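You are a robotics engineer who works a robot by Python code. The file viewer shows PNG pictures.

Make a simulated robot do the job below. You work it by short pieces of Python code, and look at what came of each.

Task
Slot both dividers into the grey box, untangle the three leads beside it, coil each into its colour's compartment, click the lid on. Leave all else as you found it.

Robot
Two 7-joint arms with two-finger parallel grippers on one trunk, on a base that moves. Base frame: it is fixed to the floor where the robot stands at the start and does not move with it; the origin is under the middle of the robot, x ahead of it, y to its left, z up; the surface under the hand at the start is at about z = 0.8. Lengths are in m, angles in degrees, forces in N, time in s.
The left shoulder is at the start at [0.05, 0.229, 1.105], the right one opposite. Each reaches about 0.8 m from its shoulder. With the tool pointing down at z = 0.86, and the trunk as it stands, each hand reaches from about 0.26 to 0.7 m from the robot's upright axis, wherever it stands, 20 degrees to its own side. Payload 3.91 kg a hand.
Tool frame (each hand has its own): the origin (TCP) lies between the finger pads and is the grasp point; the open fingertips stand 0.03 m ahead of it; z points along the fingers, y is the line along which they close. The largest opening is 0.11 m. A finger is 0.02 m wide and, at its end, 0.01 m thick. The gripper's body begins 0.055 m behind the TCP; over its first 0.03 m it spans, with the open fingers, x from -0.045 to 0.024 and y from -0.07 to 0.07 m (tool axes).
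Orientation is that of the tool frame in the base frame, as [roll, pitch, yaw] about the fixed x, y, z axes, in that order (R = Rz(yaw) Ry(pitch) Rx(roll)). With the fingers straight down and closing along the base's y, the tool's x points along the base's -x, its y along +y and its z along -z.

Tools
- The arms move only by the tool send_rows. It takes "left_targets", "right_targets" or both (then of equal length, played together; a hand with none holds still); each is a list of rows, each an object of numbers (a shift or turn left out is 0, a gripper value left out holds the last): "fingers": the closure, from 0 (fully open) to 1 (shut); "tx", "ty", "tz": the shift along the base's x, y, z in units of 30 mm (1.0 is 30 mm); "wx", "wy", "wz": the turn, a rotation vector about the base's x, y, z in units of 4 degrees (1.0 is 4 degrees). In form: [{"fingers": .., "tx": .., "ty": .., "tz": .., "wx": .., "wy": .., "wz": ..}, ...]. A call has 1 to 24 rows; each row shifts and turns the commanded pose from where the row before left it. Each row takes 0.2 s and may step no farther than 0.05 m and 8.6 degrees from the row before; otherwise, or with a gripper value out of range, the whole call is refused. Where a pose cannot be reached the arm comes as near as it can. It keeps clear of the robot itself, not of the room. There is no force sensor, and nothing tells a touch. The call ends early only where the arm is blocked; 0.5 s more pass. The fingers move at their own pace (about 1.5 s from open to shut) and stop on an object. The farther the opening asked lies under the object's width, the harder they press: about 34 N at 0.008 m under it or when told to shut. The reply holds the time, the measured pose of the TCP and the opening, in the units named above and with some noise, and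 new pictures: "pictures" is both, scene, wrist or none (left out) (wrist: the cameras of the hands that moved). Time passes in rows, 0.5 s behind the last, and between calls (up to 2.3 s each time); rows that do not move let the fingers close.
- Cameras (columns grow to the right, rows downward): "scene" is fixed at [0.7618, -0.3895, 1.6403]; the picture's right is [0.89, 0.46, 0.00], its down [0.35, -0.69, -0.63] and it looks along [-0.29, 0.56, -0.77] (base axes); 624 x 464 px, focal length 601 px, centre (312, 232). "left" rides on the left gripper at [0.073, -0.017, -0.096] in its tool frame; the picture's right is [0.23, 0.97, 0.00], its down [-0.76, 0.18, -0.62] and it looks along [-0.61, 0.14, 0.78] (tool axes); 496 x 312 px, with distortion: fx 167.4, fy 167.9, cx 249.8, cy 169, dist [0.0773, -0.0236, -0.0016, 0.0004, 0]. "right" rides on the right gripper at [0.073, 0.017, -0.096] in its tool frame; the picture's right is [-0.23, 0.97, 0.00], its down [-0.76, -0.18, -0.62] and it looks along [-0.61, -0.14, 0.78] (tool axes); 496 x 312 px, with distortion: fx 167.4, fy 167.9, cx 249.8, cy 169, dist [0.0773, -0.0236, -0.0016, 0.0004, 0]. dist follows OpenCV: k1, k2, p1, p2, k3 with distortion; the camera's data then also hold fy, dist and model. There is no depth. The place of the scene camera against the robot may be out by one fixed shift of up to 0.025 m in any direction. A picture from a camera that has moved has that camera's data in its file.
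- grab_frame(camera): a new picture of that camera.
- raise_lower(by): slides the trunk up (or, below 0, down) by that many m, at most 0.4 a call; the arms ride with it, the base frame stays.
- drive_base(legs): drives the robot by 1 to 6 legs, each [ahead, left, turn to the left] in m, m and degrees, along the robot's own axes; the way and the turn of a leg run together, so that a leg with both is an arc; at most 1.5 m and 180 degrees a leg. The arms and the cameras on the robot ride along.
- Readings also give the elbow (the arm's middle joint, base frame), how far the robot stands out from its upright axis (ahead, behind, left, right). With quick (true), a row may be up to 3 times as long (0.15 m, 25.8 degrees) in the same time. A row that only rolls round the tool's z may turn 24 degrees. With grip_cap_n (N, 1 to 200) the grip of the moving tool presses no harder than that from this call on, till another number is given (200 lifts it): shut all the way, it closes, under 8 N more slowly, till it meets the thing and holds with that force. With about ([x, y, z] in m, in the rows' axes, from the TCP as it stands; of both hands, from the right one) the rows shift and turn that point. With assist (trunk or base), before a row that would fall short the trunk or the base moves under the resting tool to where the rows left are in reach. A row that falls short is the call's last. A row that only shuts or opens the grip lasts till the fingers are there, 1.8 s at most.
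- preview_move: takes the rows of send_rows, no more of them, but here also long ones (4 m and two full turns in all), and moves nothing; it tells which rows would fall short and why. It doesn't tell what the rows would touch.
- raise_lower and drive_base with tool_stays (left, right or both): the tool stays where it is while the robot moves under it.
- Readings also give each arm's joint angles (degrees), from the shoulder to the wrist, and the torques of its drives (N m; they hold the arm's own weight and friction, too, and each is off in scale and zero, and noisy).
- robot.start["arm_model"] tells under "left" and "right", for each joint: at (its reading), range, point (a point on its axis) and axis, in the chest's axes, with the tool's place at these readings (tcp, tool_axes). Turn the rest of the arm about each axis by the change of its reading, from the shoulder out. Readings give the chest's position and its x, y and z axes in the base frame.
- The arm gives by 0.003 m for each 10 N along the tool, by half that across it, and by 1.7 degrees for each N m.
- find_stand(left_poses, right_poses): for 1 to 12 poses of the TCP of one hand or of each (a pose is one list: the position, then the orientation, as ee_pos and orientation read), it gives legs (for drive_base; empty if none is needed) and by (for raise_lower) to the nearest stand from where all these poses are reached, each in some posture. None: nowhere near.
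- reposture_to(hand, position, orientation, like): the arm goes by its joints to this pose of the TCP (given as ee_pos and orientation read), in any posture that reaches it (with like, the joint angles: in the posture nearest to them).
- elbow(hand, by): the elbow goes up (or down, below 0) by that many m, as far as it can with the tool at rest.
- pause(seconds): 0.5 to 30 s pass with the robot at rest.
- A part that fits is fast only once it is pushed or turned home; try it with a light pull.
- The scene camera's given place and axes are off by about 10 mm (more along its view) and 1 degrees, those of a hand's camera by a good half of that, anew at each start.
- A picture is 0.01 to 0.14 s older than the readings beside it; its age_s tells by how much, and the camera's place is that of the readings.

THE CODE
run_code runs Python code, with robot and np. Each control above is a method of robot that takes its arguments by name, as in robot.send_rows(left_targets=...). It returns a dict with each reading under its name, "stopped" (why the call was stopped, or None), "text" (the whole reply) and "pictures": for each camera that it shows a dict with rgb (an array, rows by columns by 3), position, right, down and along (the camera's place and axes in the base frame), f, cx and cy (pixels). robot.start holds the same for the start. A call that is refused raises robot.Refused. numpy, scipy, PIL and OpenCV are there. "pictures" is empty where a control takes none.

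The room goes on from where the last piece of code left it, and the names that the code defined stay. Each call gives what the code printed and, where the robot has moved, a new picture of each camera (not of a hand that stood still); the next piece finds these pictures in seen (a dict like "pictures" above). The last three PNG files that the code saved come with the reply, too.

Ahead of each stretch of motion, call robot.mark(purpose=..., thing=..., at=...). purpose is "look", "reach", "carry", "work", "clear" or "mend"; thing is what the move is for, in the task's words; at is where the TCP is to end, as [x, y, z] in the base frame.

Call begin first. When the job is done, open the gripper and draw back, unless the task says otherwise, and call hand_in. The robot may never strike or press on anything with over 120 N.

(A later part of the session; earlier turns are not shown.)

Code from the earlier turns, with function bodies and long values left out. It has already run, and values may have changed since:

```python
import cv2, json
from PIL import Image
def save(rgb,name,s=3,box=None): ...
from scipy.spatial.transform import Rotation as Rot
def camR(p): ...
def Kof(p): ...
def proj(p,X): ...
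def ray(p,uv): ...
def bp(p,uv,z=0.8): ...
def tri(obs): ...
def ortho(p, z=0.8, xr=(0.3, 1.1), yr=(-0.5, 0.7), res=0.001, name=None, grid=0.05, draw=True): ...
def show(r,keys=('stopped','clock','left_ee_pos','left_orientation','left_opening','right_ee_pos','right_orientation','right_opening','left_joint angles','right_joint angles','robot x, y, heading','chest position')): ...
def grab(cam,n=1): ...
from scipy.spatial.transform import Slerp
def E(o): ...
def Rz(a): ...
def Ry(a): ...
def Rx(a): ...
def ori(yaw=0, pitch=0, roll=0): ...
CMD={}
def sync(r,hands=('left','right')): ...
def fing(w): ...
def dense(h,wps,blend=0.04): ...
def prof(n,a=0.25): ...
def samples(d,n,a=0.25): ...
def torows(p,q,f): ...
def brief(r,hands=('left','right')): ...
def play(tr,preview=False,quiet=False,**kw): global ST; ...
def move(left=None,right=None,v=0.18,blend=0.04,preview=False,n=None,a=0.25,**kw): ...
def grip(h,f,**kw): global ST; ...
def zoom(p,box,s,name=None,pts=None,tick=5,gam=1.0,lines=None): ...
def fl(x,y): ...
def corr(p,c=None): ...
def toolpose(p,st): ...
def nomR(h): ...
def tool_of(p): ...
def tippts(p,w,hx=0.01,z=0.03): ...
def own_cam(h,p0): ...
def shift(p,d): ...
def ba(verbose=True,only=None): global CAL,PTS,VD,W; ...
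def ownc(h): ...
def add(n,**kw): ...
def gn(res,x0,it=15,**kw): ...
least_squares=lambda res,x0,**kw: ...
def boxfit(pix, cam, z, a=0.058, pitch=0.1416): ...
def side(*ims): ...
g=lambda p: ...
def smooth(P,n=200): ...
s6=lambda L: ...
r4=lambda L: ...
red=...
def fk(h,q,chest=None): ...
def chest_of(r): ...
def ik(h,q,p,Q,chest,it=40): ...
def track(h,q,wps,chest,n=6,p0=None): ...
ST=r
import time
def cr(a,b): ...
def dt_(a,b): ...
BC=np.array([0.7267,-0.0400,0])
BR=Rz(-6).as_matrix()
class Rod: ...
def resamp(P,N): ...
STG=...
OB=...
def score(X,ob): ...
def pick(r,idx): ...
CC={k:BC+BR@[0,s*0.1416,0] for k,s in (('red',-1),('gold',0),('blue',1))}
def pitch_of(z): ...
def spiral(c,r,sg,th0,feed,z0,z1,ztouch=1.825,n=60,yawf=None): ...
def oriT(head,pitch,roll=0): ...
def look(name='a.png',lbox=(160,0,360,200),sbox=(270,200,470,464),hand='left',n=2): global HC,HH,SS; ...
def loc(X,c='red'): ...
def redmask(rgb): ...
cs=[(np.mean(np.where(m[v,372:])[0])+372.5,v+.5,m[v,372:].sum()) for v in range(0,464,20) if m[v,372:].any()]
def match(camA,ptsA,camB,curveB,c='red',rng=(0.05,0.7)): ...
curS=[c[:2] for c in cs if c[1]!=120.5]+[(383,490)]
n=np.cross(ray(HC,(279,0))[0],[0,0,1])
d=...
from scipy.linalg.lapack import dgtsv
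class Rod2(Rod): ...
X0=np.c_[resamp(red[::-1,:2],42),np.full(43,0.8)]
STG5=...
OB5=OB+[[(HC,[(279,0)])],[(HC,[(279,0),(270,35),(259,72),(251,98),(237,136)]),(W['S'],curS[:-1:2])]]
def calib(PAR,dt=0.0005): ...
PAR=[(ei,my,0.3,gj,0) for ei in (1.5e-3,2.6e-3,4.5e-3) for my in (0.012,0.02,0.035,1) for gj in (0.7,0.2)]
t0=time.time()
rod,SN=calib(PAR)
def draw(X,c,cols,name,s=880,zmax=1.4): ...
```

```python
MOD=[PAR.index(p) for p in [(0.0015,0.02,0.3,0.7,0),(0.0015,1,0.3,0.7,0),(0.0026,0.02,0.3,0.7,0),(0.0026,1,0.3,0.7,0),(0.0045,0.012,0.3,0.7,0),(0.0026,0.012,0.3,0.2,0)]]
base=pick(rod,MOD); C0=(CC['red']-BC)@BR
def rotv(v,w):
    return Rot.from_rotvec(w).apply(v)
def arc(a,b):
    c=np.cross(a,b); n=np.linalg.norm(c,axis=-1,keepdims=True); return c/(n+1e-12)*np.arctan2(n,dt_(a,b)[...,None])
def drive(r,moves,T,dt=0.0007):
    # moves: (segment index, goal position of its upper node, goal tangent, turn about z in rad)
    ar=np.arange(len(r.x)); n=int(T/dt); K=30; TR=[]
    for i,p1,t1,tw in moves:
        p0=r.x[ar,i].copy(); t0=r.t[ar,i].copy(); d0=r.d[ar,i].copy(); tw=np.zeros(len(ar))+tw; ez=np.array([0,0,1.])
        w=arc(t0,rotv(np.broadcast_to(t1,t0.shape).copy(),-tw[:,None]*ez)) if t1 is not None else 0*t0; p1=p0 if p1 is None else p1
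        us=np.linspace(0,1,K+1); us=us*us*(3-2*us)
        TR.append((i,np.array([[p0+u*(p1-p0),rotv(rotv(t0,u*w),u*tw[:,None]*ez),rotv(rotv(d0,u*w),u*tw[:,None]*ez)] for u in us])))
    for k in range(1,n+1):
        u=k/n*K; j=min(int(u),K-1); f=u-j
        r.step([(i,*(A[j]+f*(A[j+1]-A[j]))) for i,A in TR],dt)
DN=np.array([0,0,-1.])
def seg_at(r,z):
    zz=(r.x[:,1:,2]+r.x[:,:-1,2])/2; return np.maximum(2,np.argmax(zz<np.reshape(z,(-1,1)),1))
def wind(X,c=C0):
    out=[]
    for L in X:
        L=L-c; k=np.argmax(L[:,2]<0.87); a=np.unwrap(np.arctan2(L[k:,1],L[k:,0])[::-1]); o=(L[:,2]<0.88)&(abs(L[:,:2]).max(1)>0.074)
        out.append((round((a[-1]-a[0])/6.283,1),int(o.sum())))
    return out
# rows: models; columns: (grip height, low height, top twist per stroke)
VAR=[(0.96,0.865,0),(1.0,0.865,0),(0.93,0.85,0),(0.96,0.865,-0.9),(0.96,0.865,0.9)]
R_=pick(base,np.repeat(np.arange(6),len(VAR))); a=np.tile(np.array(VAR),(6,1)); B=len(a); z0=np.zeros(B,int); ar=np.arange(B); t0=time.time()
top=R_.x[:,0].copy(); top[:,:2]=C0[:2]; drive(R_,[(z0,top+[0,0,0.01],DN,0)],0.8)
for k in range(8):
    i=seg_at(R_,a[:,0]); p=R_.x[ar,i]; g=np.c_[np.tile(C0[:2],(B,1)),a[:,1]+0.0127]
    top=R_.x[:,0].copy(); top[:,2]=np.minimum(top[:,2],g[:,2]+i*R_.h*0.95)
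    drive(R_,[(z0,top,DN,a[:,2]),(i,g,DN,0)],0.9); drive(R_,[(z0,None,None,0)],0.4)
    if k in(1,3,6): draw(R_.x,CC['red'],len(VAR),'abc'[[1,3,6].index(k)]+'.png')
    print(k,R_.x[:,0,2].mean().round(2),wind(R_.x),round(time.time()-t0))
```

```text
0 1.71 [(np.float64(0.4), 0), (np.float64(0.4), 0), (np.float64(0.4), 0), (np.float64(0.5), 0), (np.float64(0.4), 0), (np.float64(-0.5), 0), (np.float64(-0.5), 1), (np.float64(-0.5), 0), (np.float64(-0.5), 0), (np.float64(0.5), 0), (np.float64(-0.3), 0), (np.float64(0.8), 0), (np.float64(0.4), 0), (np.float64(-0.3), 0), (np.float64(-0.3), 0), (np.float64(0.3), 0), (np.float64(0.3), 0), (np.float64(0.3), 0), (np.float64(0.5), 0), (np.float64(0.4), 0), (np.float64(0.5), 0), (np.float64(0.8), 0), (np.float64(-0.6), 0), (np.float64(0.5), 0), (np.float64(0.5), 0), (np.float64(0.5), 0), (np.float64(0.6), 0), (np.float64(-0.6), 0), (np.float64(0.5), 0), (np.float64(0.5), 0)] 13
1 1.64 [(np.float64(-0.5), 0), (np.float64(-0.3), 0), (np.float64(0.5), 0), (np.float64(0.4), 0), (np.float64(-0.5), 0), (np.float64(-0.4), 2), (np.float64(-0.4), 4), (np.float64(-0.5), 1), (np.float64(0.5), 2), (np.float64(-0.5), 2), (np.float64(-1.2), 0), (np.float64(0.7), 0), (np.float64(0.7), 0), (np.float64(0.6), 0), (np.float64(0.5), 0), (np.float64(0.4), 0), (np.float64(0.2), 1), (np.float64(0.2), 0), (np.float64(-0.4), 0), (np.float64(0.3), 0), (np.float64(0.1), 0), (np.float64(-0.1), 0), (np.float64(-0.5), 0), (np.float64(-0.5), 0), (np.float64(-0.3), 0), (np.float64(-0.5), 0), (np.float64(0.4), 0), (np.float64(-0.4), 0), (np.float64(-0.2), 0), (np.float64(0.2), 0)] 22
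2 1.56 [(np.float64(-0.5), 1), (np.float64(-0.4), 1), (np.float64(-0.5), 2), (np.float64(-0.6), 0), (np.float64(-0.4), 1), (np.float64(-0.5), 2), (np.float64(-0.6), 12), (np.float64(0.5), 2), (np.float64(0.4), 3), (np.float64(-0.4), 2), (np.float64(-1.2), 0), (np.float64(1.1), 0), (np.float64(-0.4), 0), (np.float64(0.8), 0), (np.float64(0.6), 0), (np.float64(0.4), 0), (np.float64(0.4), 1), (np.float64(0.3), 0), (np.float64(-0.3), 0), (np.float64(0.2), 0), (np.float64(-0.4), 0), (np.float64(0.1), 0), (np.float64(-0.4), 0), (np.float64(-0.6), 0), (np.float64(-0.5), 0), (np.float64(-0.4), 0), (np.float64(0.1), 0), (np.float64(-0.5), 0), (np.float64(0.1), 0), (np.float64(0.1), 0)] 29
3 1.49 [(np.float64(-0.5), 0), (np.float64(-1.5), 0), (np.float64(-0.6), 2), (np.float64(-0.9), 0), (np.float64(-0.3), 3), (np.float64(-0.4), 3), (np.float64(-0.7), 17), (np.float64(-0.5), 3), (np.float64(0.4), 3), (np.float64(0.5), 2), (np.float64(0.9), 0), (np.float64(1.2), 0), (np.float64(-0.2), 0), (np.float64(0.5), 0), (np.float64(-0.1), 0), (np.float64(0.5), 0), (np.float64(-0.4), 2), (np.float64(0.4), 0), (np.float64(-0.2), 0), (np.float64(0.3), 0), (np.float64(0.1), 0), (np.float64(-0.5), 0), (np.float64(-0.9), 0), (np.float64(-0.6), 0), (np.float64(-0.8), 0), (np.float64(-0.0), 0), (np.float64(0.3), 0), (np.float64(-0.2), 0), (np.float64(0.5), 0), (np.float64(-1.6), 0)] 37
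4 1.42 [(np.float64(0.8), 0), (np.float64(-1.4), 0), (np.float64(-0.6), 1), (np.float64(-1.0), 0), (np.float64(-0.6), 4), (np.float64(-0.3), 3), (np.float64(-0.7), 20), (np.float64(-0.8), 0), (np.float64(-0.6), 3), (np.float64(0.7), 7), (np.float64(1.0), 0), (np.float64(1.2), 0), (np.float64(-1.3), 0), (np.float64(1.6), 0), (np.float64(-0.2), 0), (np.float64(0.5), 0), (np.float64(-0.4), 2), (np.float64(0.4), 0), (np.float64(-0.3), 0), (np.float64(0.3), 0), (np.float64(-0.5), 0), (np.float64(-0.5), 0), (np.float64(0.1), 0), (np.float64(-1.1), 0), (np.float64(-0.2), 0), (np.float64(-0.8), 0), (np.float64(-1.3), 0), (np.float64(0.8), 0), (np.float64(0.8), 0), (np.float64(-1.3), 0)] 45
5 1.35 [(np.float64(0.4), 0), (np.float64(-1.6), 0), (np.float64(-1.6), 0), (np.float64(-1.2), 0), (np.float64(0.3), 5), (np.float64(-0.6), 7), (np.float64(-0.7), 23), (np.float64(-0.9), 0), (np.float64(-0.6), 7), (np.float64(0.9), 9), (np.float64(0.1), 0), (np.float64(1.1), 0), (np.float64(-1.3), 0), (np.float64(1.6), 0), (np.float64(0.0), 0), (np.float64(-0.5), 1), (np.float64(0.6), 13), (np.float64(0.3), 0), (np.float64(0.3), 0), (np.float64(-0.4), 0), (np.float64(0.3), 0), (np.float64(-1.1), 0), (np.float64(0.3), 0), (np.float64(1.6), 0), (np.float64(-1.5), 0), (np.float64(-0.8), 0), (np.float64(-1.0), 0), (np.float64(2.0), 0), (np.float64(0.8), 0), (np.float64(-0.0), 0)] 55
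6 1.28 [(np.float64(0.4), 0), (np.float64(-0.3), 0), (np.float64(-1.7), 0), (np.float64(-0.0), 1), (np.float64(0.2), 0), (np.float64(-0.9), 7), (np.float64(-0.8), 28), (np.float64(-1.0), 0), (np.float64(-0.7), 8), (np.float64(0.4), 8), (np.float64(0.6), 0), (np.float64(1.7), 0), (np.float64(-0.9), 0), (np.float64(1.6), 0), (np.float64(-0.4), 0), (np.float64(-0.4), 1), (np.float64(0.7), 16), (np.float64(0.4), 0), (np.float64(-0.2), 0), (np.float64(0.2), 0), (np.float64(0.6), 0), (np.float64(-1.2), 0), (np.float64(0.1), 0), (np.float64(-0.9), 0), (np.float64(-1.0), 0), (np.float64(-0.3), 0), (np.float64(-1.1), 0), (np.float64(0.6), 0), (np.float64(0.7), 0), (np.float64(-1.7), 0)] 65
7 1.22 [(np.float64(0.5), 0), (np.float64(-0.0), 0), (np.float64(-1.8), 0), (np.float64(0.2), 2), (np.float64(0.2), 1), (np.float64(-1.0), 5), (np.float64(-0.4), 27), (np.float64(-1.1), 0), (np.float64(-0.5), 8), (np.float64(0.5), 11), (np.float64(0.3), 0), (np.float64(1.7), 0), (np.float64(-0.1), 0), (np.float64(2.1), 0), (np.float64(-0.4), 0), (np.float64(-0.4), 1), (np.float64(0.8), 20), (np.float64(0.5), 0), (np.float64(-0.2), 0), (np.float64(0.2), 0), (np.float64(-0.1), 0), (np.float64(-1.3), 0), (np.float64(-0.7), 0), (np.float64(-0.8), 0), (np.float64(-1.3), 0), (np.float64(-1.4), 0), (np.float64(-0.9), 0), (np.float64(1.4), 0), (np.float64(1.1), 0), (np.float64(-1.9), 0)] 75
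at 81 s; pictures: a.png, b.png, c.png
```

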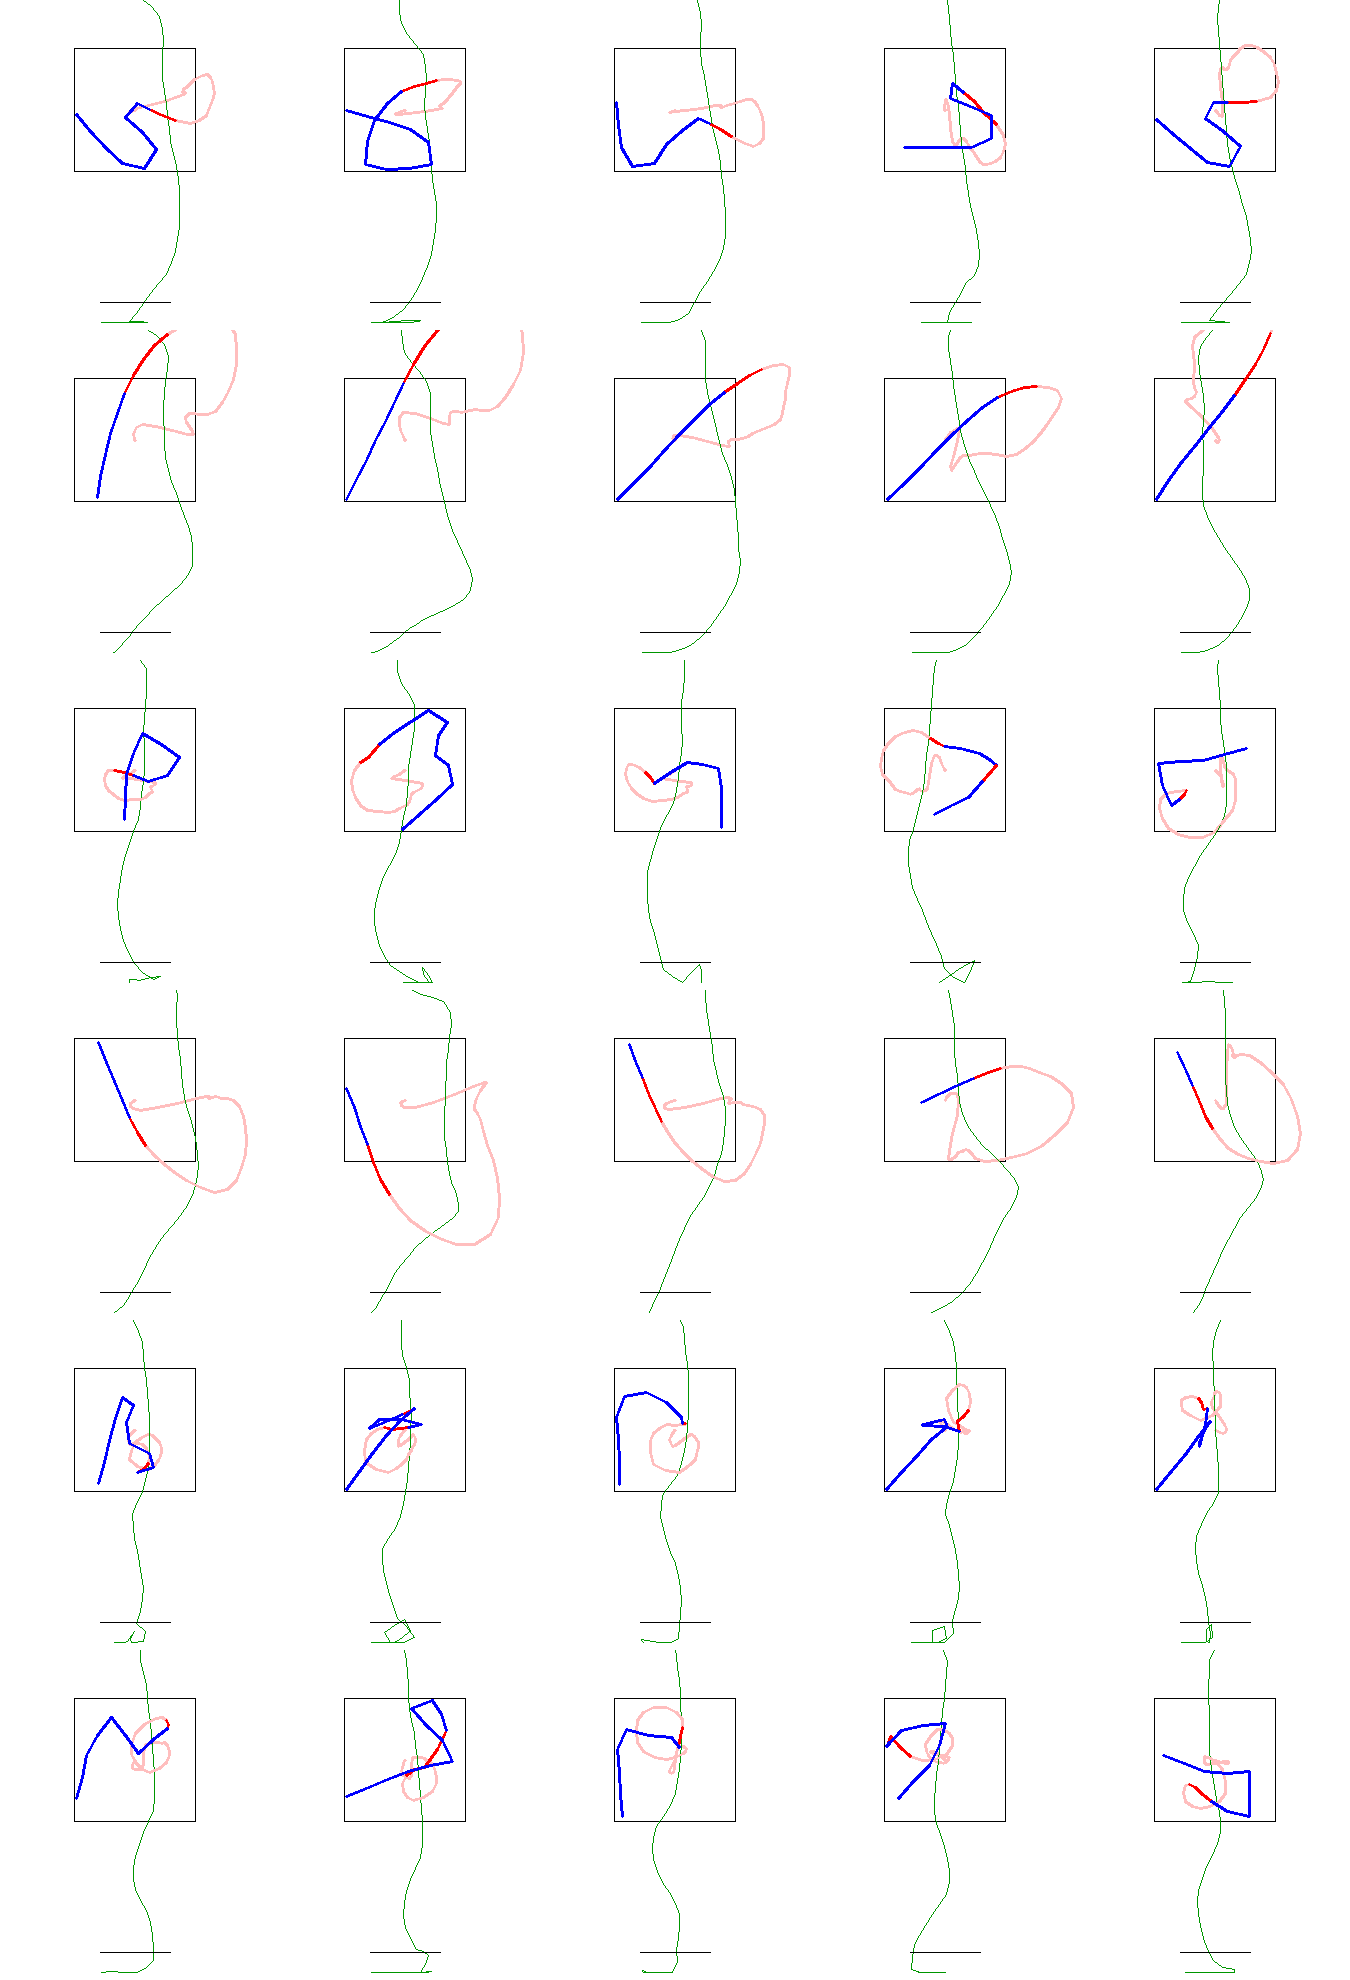

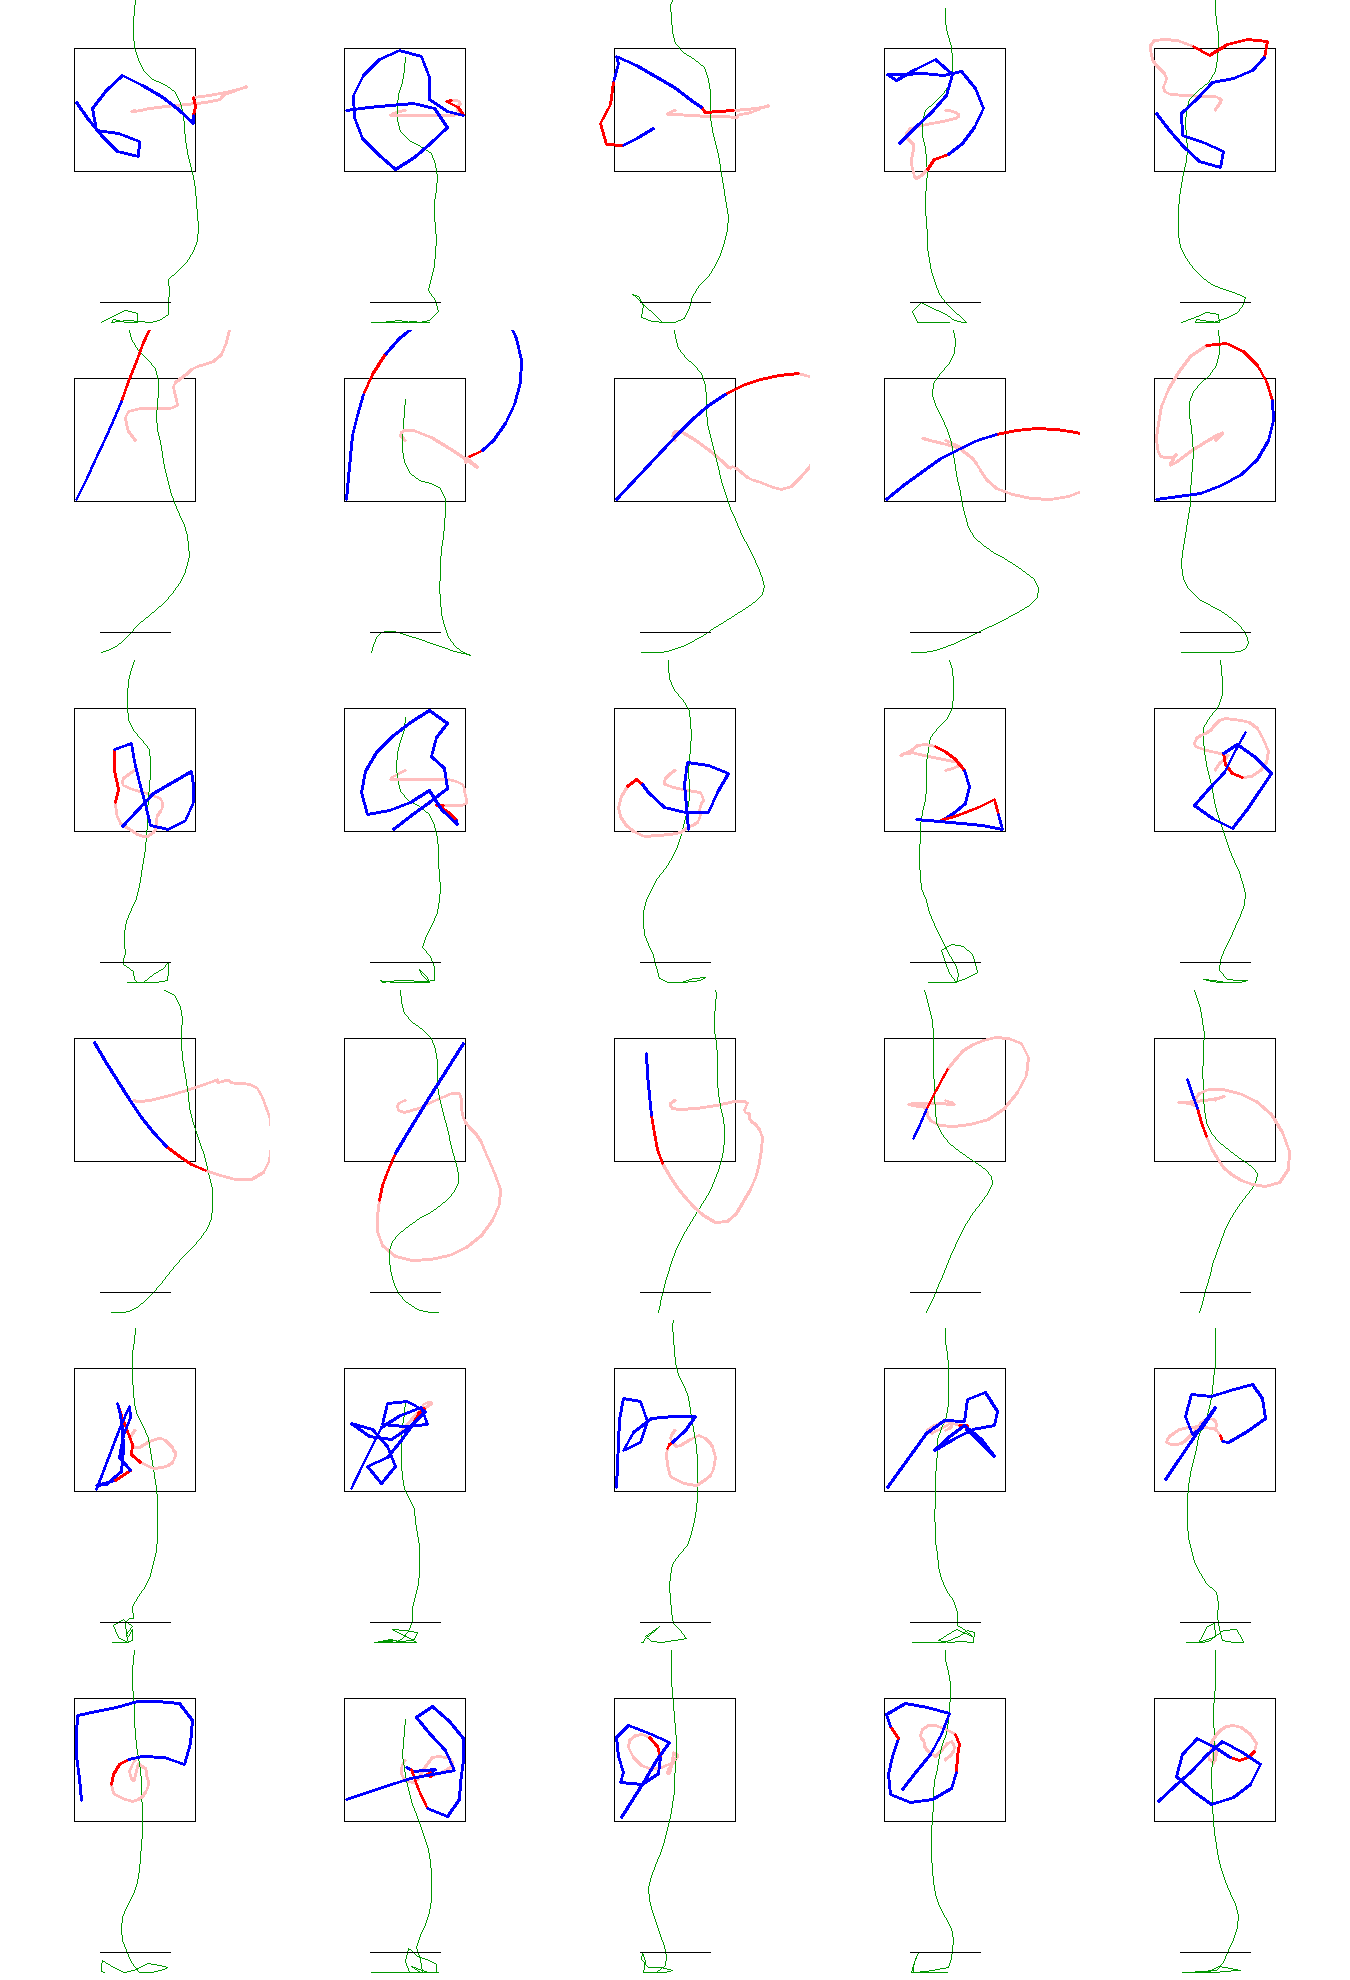

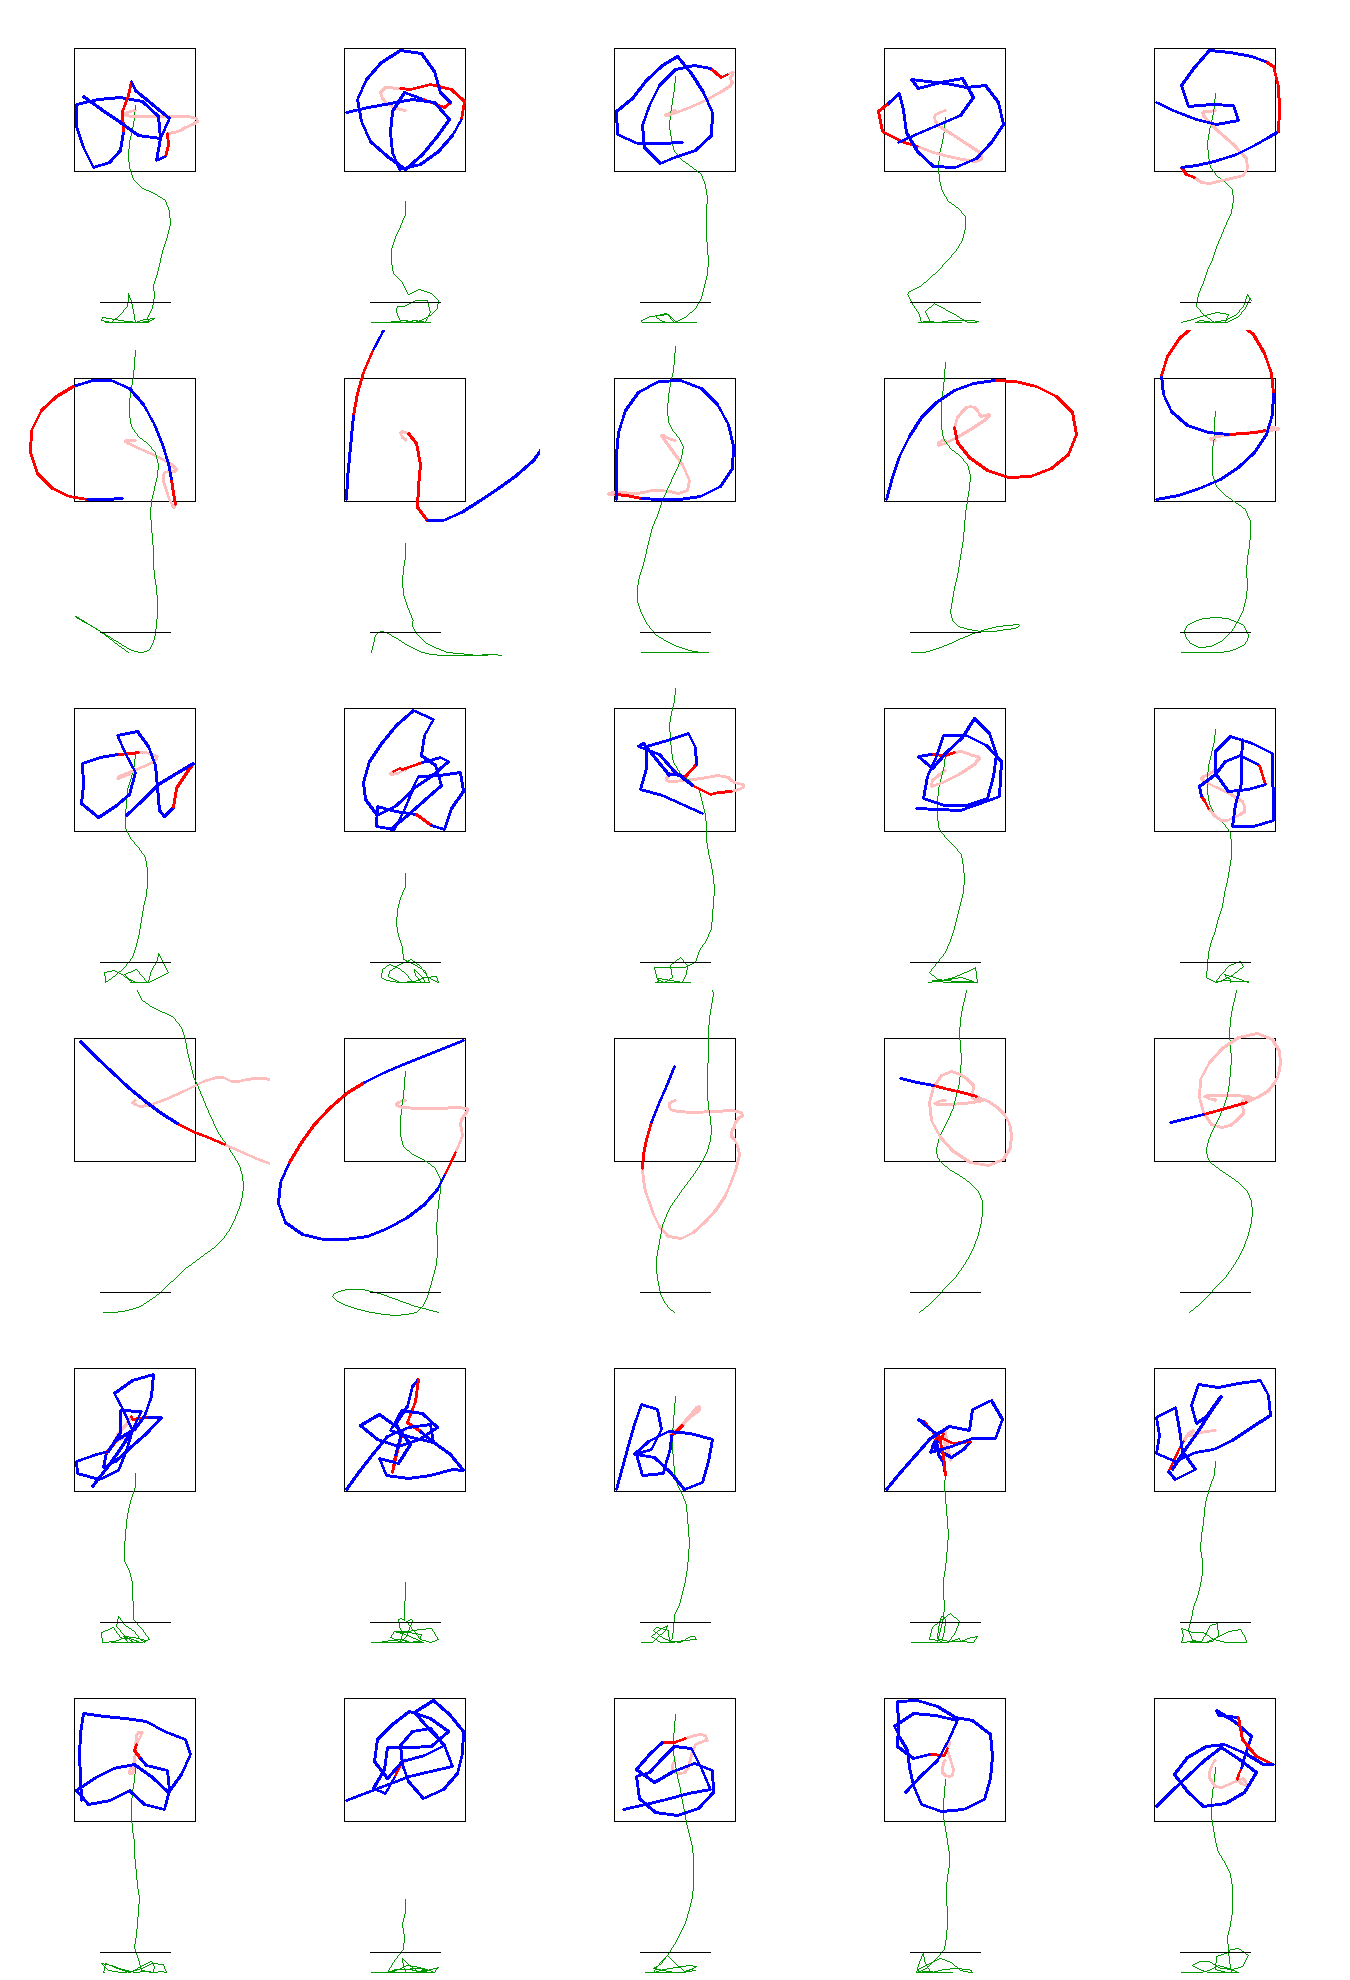

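```python
def drive(r,moves,T,dt=0.0008):
    # moves: (segment index, goal position of its upper node, goal tangent, turn about z in rad[, offset at mid-way])
    ar=np.arange(len(r.x)); n=int(T/dt); K=30; TR=[]; ez=np.array([0,0,1.])
    for mv in moves:
        i,p1,t1,tw=mv[:4]; mo=mv[4] if len(mv)>4 else 0
        p0=r.x[ar,i].copy(); t0=r.t[ar,i].copy(); d0=r.d[ar,i].copy(); tw=np.zeros(len(ar))+tw
        w=arc(t0,rotv(np.broadcast_to(t1,t0.shape).copy(),-tw[:,None]*ez)) if t1 is not None else 0*t0; p1=p0 if p1 is None else p1
        us=np.linspace(0,1,K+1); us=us*us*(3-2*us)
        TR.append((i,np.array([[p0+u*(p1-p0)+4*u*(1-u)*mo,rotv(rotv(t0,u*w),u*tw[:,None]*ez),rotv(rotv(d0,u*w),u*tw[:,None]*ez)] for u in us])))
    for k in range(1,n+1):
        u=k/n*K; j=min(int(u),K-1); f=u-j
        r.step([(i,*(A[j]+f*(A[j+1]-A[j]))) for i,A in TR],dt)
HD=np.array([np.cos(np.radians(-45)),np.sin(np.radians(-45))])
def clipS(a):
    a=a.copy(); a[:,:2]=np.clip(a[:,:2],-0.05,0.05); a[:,2:4]=np.clip(a[:,2:4],-0.06,0.06)
    b=a[:,4:6]@HD; a[:,4:6]-=np.minimum(0,b+0.15)[:,None]*HD; n=np.linalg.norm(a[:,4:6],axis=1,keepdims=True); a[:,4:6]*=np.minimum(1,0.75/(n+1e-9)); a[:,6]=np.clip(a[:,6],-1.3,1.3); return a
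def stroke(r,i,a,toptw=0.,zl=0.865,slack=0.94,T=0.9,c=None):
    # a: end u,v | mid offset u,v | lean of the upper part u,v | turn
    c=C0 if c is None else c
    B=len(a); z0=np.zeros(B,int); t=np.c_[-a[:,4:6],-np.sqrt(1-(a[:,4:6]**2).sum(1))]
    g=np.c_[c[:2]+a[:,:2],np.full(B,zl)]-t*r.h/2
    top=r.x[:,0].copy(); top[:,2]=np.minimum(top[:,2],g[:,2]+i*r.h*slack); top[:,:2]=c[:2]
    drive(r,[(z0,top,DN,toptw),(i,g,t,a[:,6],np.c_[a[:,2:4],np.zeros(B)])],T); held=r.x.copy(); drive(r,[(z0,None,None,0)],0.35); return held
def cost(r,i,sg=-1,c=None):
    c=C0 if c is None else c; out=[]
    for L,k in zip(r.x-c,i):
        q=L[k+2:][::-1]; rr=np.hypot(q[:,0],q[:,1]); th=np.unwrap(np.arctan2(q[:,1],q[:,0])); e=np.diff(q[:,:2],axis=0); tu=np.diff(np.unwrap(np.arctan2(e[:,1],e[:,0])))
        up=L[max(0,k-6):k+2]
        out.append((np.maximum(0,0.05-rr)**2).mean()/0.02**2+(np.maximum(0,abs(q[:,:2]).max(1)-0.07)**2).sum()/0.01**2+(np.maximum(0,q[:-2,2]-0.82)**2).mean()/0.015**2+((np.diff(th)-sg*0.42)**2).mean()/0.3**2+((tu-sg*0.42)**2).mean()/0.6**2+(np.maximum(0,np.hypot(up[:,0],up[:,1])-0.06)**2).mean()/0.03**2)
    return np.array(out)
def cem(b,zg,mu,it=4,n=20,toptw=0.,sg=-1,sd=None,i=None,**kw):
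    m=len(b.x); sd=np.array([.03,.03,.03,.03,.35,.35,.6]) if sd is None else sd; best=(1e9,); rng=np.random.default_rng(0)
    for k in range(it):
        A=clipS(mu+sd*rng.standard_normal((n,7))); A[0]=clipS(np.atleast_2d(mu))[0]
        r=pick(b,np.tile(np.arange(m),n)); ii=seg_at(r,zg) if i is None else np.full(len(r.x),i); stroke(r,ii,np.repeat(A,m,0),toptw,**kw); c=cost(r,ii,sg,kw.get('c')).reshape(n,m); s=c.mean(1); o=np.argsort(s)[:max(3,n//5)]
        if s[o[0]]<best[0]: best=(s[o[0]],A[o[0]],pick(r,np.arange(m)+o[0]*m),c[o[0]],ii[:m])
        mu=A[o].mean(0); sd=A[o].std(0)*.8+sd*.3
    print(zg,'i',best[4],'cost',best[3].round(1),'a',best[1].round(3).tolist()); return best
b2=pick(base,np.array([0,2])); z0=np.zeros(2,int); top=b2.x[:,0].copy(); top[:,:2]=C0[:2]+[0.02,0]; drive(b2,[(z0,top+[0,0,0.01],DN,0)],0.8)
t0=time.time(); BS=[cem(b2,zg,np.array(mu),it=4,n=24,toptw=-0.4) for zg,mu in ((1.0,[0.03,-0.03,0.03,0.03,-0.2,-0.4,-0.6]),(1.08,[-0.03,-0.03,0.04,0,-0.3,0,-0.9]),(1.16,[-0.03,0.03,0.03,-0.04,0.3,0.2,-1.1]))]; print(time.time()-t0)
draw(np.concatenate([b2.x]+[b[2].x for b in BS]),CC['red'],4,'a.png')
```

```text
1.0 i [33 33] cost [2.1 0.8] a [-0.008, 0.012, 0.059, 0.025, 0.523, -0.538, -0.917]
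1.08 i [29 30] cost [1.3 0.6] a [-0.031, -0.04, 0.051, -0.038, 0.093, -0.309, -1.3]
1.16 i [26 27] cost [ 7.3 24.4] a [-0.028, 0.05, 0.06, -0.059, 0.722, -0.202, -1.3]
76.89117360115051
at 81 s; pictures: a.png
```

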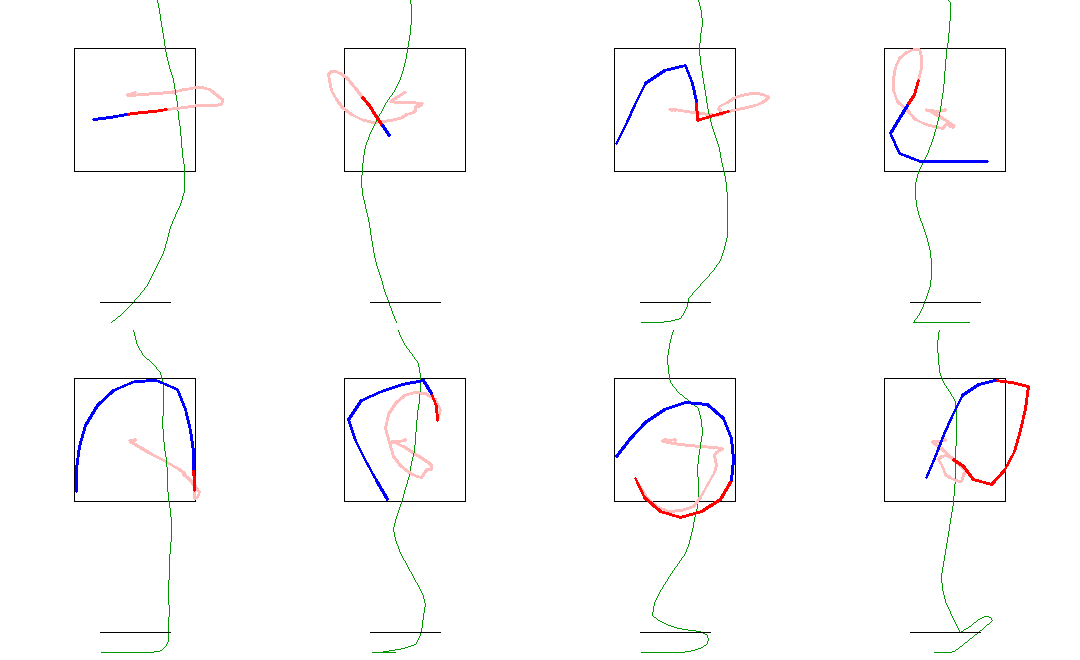

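```python
HC0=HC
move(left=[([0.655,-0.212,1.08],oriT(-2,72),fing(0.07)),([0.715,-0.222,1.065],),([0.675,-0.21,0.88],oriT(-75,54))],preview=True)
robot.mark(purpose='reach',thing='red lead',at=[0.655,-0.212,1.08])
move(left=[([0.62,-0.13,1.04],oriT(-25,66)),([0.655,-0.212,1.08],oriT(-2,72),fing(0.07))],v=0.16)
look(lbox=(130,0,370,215),sbox=(290,264,490,464))
```

```text
30 rows: every row is in reach
t 84.3 stopped None
left [0.6537, -0.2124, 1.0799] [-179.9, -71.8, -2.3] open 0.07 err mm [-1.3 -0.4 -0.1] deg [ 0.   0.2 -0.2]
   J [62.2, -13.7, -91.0, 81.7, -9.3, -99.1, -88.7] T [11.41, -4.21, 5.28, 2.15, -1.03, -0.02, 0.03] elb [0.5167, 0.0929, 1.1416]
at 84 s; pictures: scene, left
```

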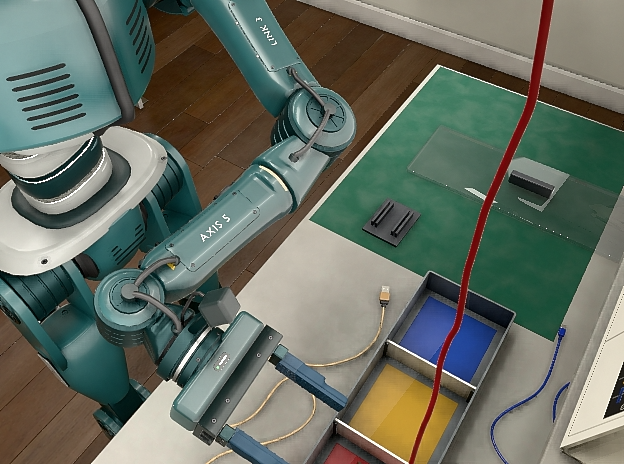

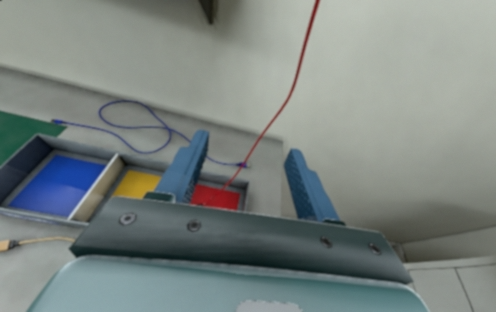

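```python
def look(name='a.png',lbox=(140,0,360,215),sbox=(290,264,490,464),hand='left',n=2,ls=5,ss=4):
    global SS,HH,HC
    SS=grab('scene',n);HH=grab(hand,n+1);HC=corr(HH)
    Image.fromarray(side(zoom(HH,lbox,ls,gam=.75),zoom(SS,sbox,ss,gam=.85))).save(name)
look()
```

```text
at 84 s; pictures: a.png
```

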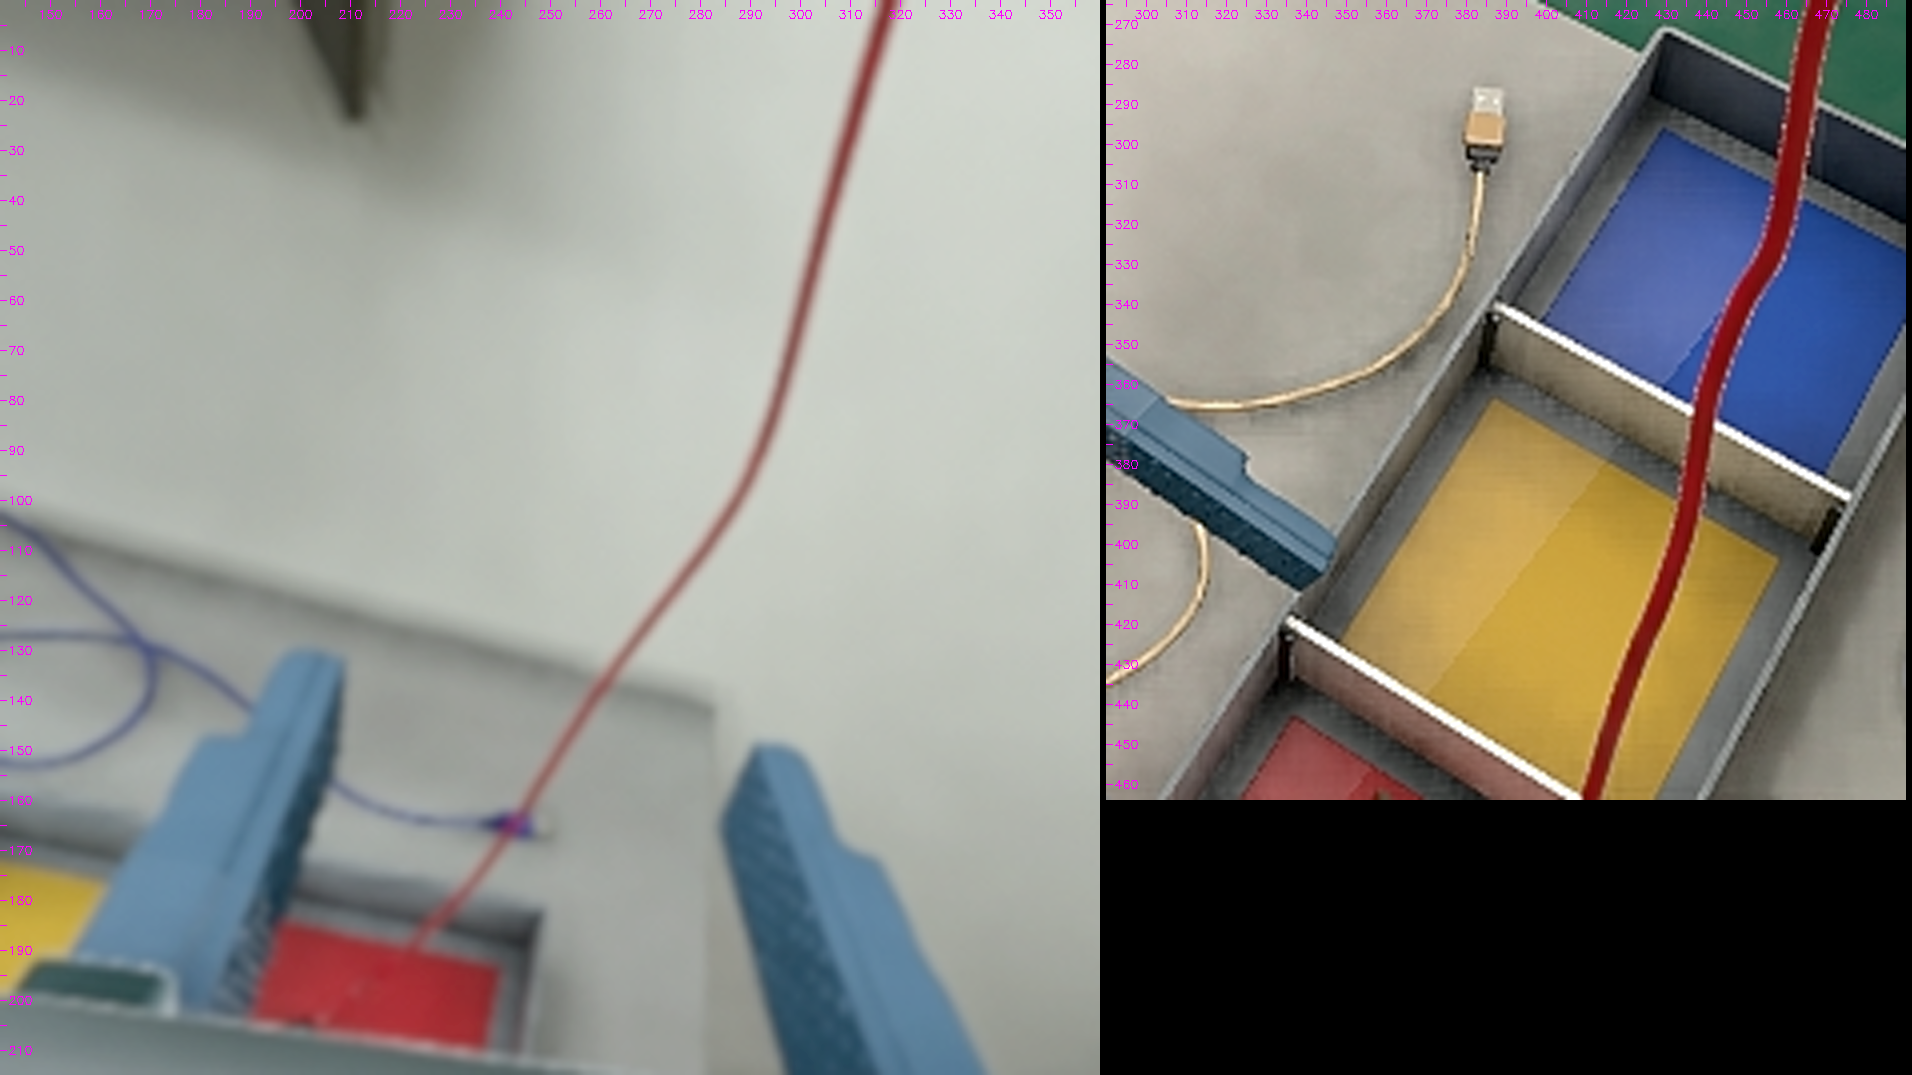

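```python
cur0=[(290,-50),(279,0),(270,35),(259,72),(251,98),(244,120),(237,136)]
ptsL=[(318,0),(309,30),(301,60),(293,87),(282,108),(270,124),(256,143),(243,165),(227,185),(212,198),(202,205)]
n=np.cross(ray(HC0,(279,0))[0],[0,0,1]); XX=[]
for uv in ptsL:
    d=ray(HC,uv)[0]; X=HC['position']+d*(n@(HC0['position']-HC['position']))/(n@d); XX.append(X); print(uv,loc(X)[0],X.round(3),proj(W['S'],X)[0].round())
```

```text
(318, 0) [ 0.042 -0.055  1.156] [ 0.748 -0.24   1.156] [386. 472.]
(309, 30) [ 0.043 -0.058  1.14 ] [ 0.749 -0.243  1.14 ] [384. 483.]
(301, 60) [ 0.046 -0.062  1.119] [ 0.752 -0.247  1.119] [382. 498.]
(293, 87) [ 0.049 -0.066  1.094] [ 0.754 -0.252  1.094] [380. 514.]
(282, 108) [ 0.048 -0.064  1.069] [ 0.753 -0.25   1.069] [378. 519.]
(270, 124) [ 0.044 -0.058  1.047] [ 0.749 -0.243  1.047] [375. 516.]
(256, 143) [ 0.037 -0.049  1.015] [ 0.744 -0.233  1.015] [371. 512.]
(243, 165) [ 0.032 -0.04   0.965] [ 0.739 -0.224  0.965] [366. 515.]
(227, 185) [ 0.02  -0.023  0.909] [ 0.729 -0.206  0.909] [361. 508.]
(212, 198) [ 0.004 -0.     0.873] [ 0.716 -0.182  0.873] [358. 492.]
(202, 205) [-0.007  0.016  0.855] [ 0.707 -0.165  0.855] [356. 479.]
at 84 s; pictures: none, as the robot has not moved
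```

```python
print(ST['right_ee_pos'],ST['chest position'])
def rowpos(p,vs,x0,x1):
    m=redmask(p['rgb']); return [round(float(np.mean(np.where(m[v,x0:x1])[0])+x0+.5),1) if m[v,x0:x1].any() else None for v in vs]
print(rowpos(SS,(0,100,200,300,400,440),380,600))
r=robot.pause(seconds=2.0); ST=r; print(r['clock'],r['right_ee_pos'])
H1=HH; look(); print(rowpos(SS,(0,100,200,300,400,440),380,600))
```

```text
[0.6984, -0.1536, 1.772] [0.1912, -0.0106, 1.2776]
[548.5, 531.5, 489.0, 461.5, 433.5, 418.5]
86.3 [0.6984, -0.1536, 1.772]
[548.5, 531.5, 489.0, 461.5, 433.5, 418.5]
at 86 s; pictures: scene, a.png
```

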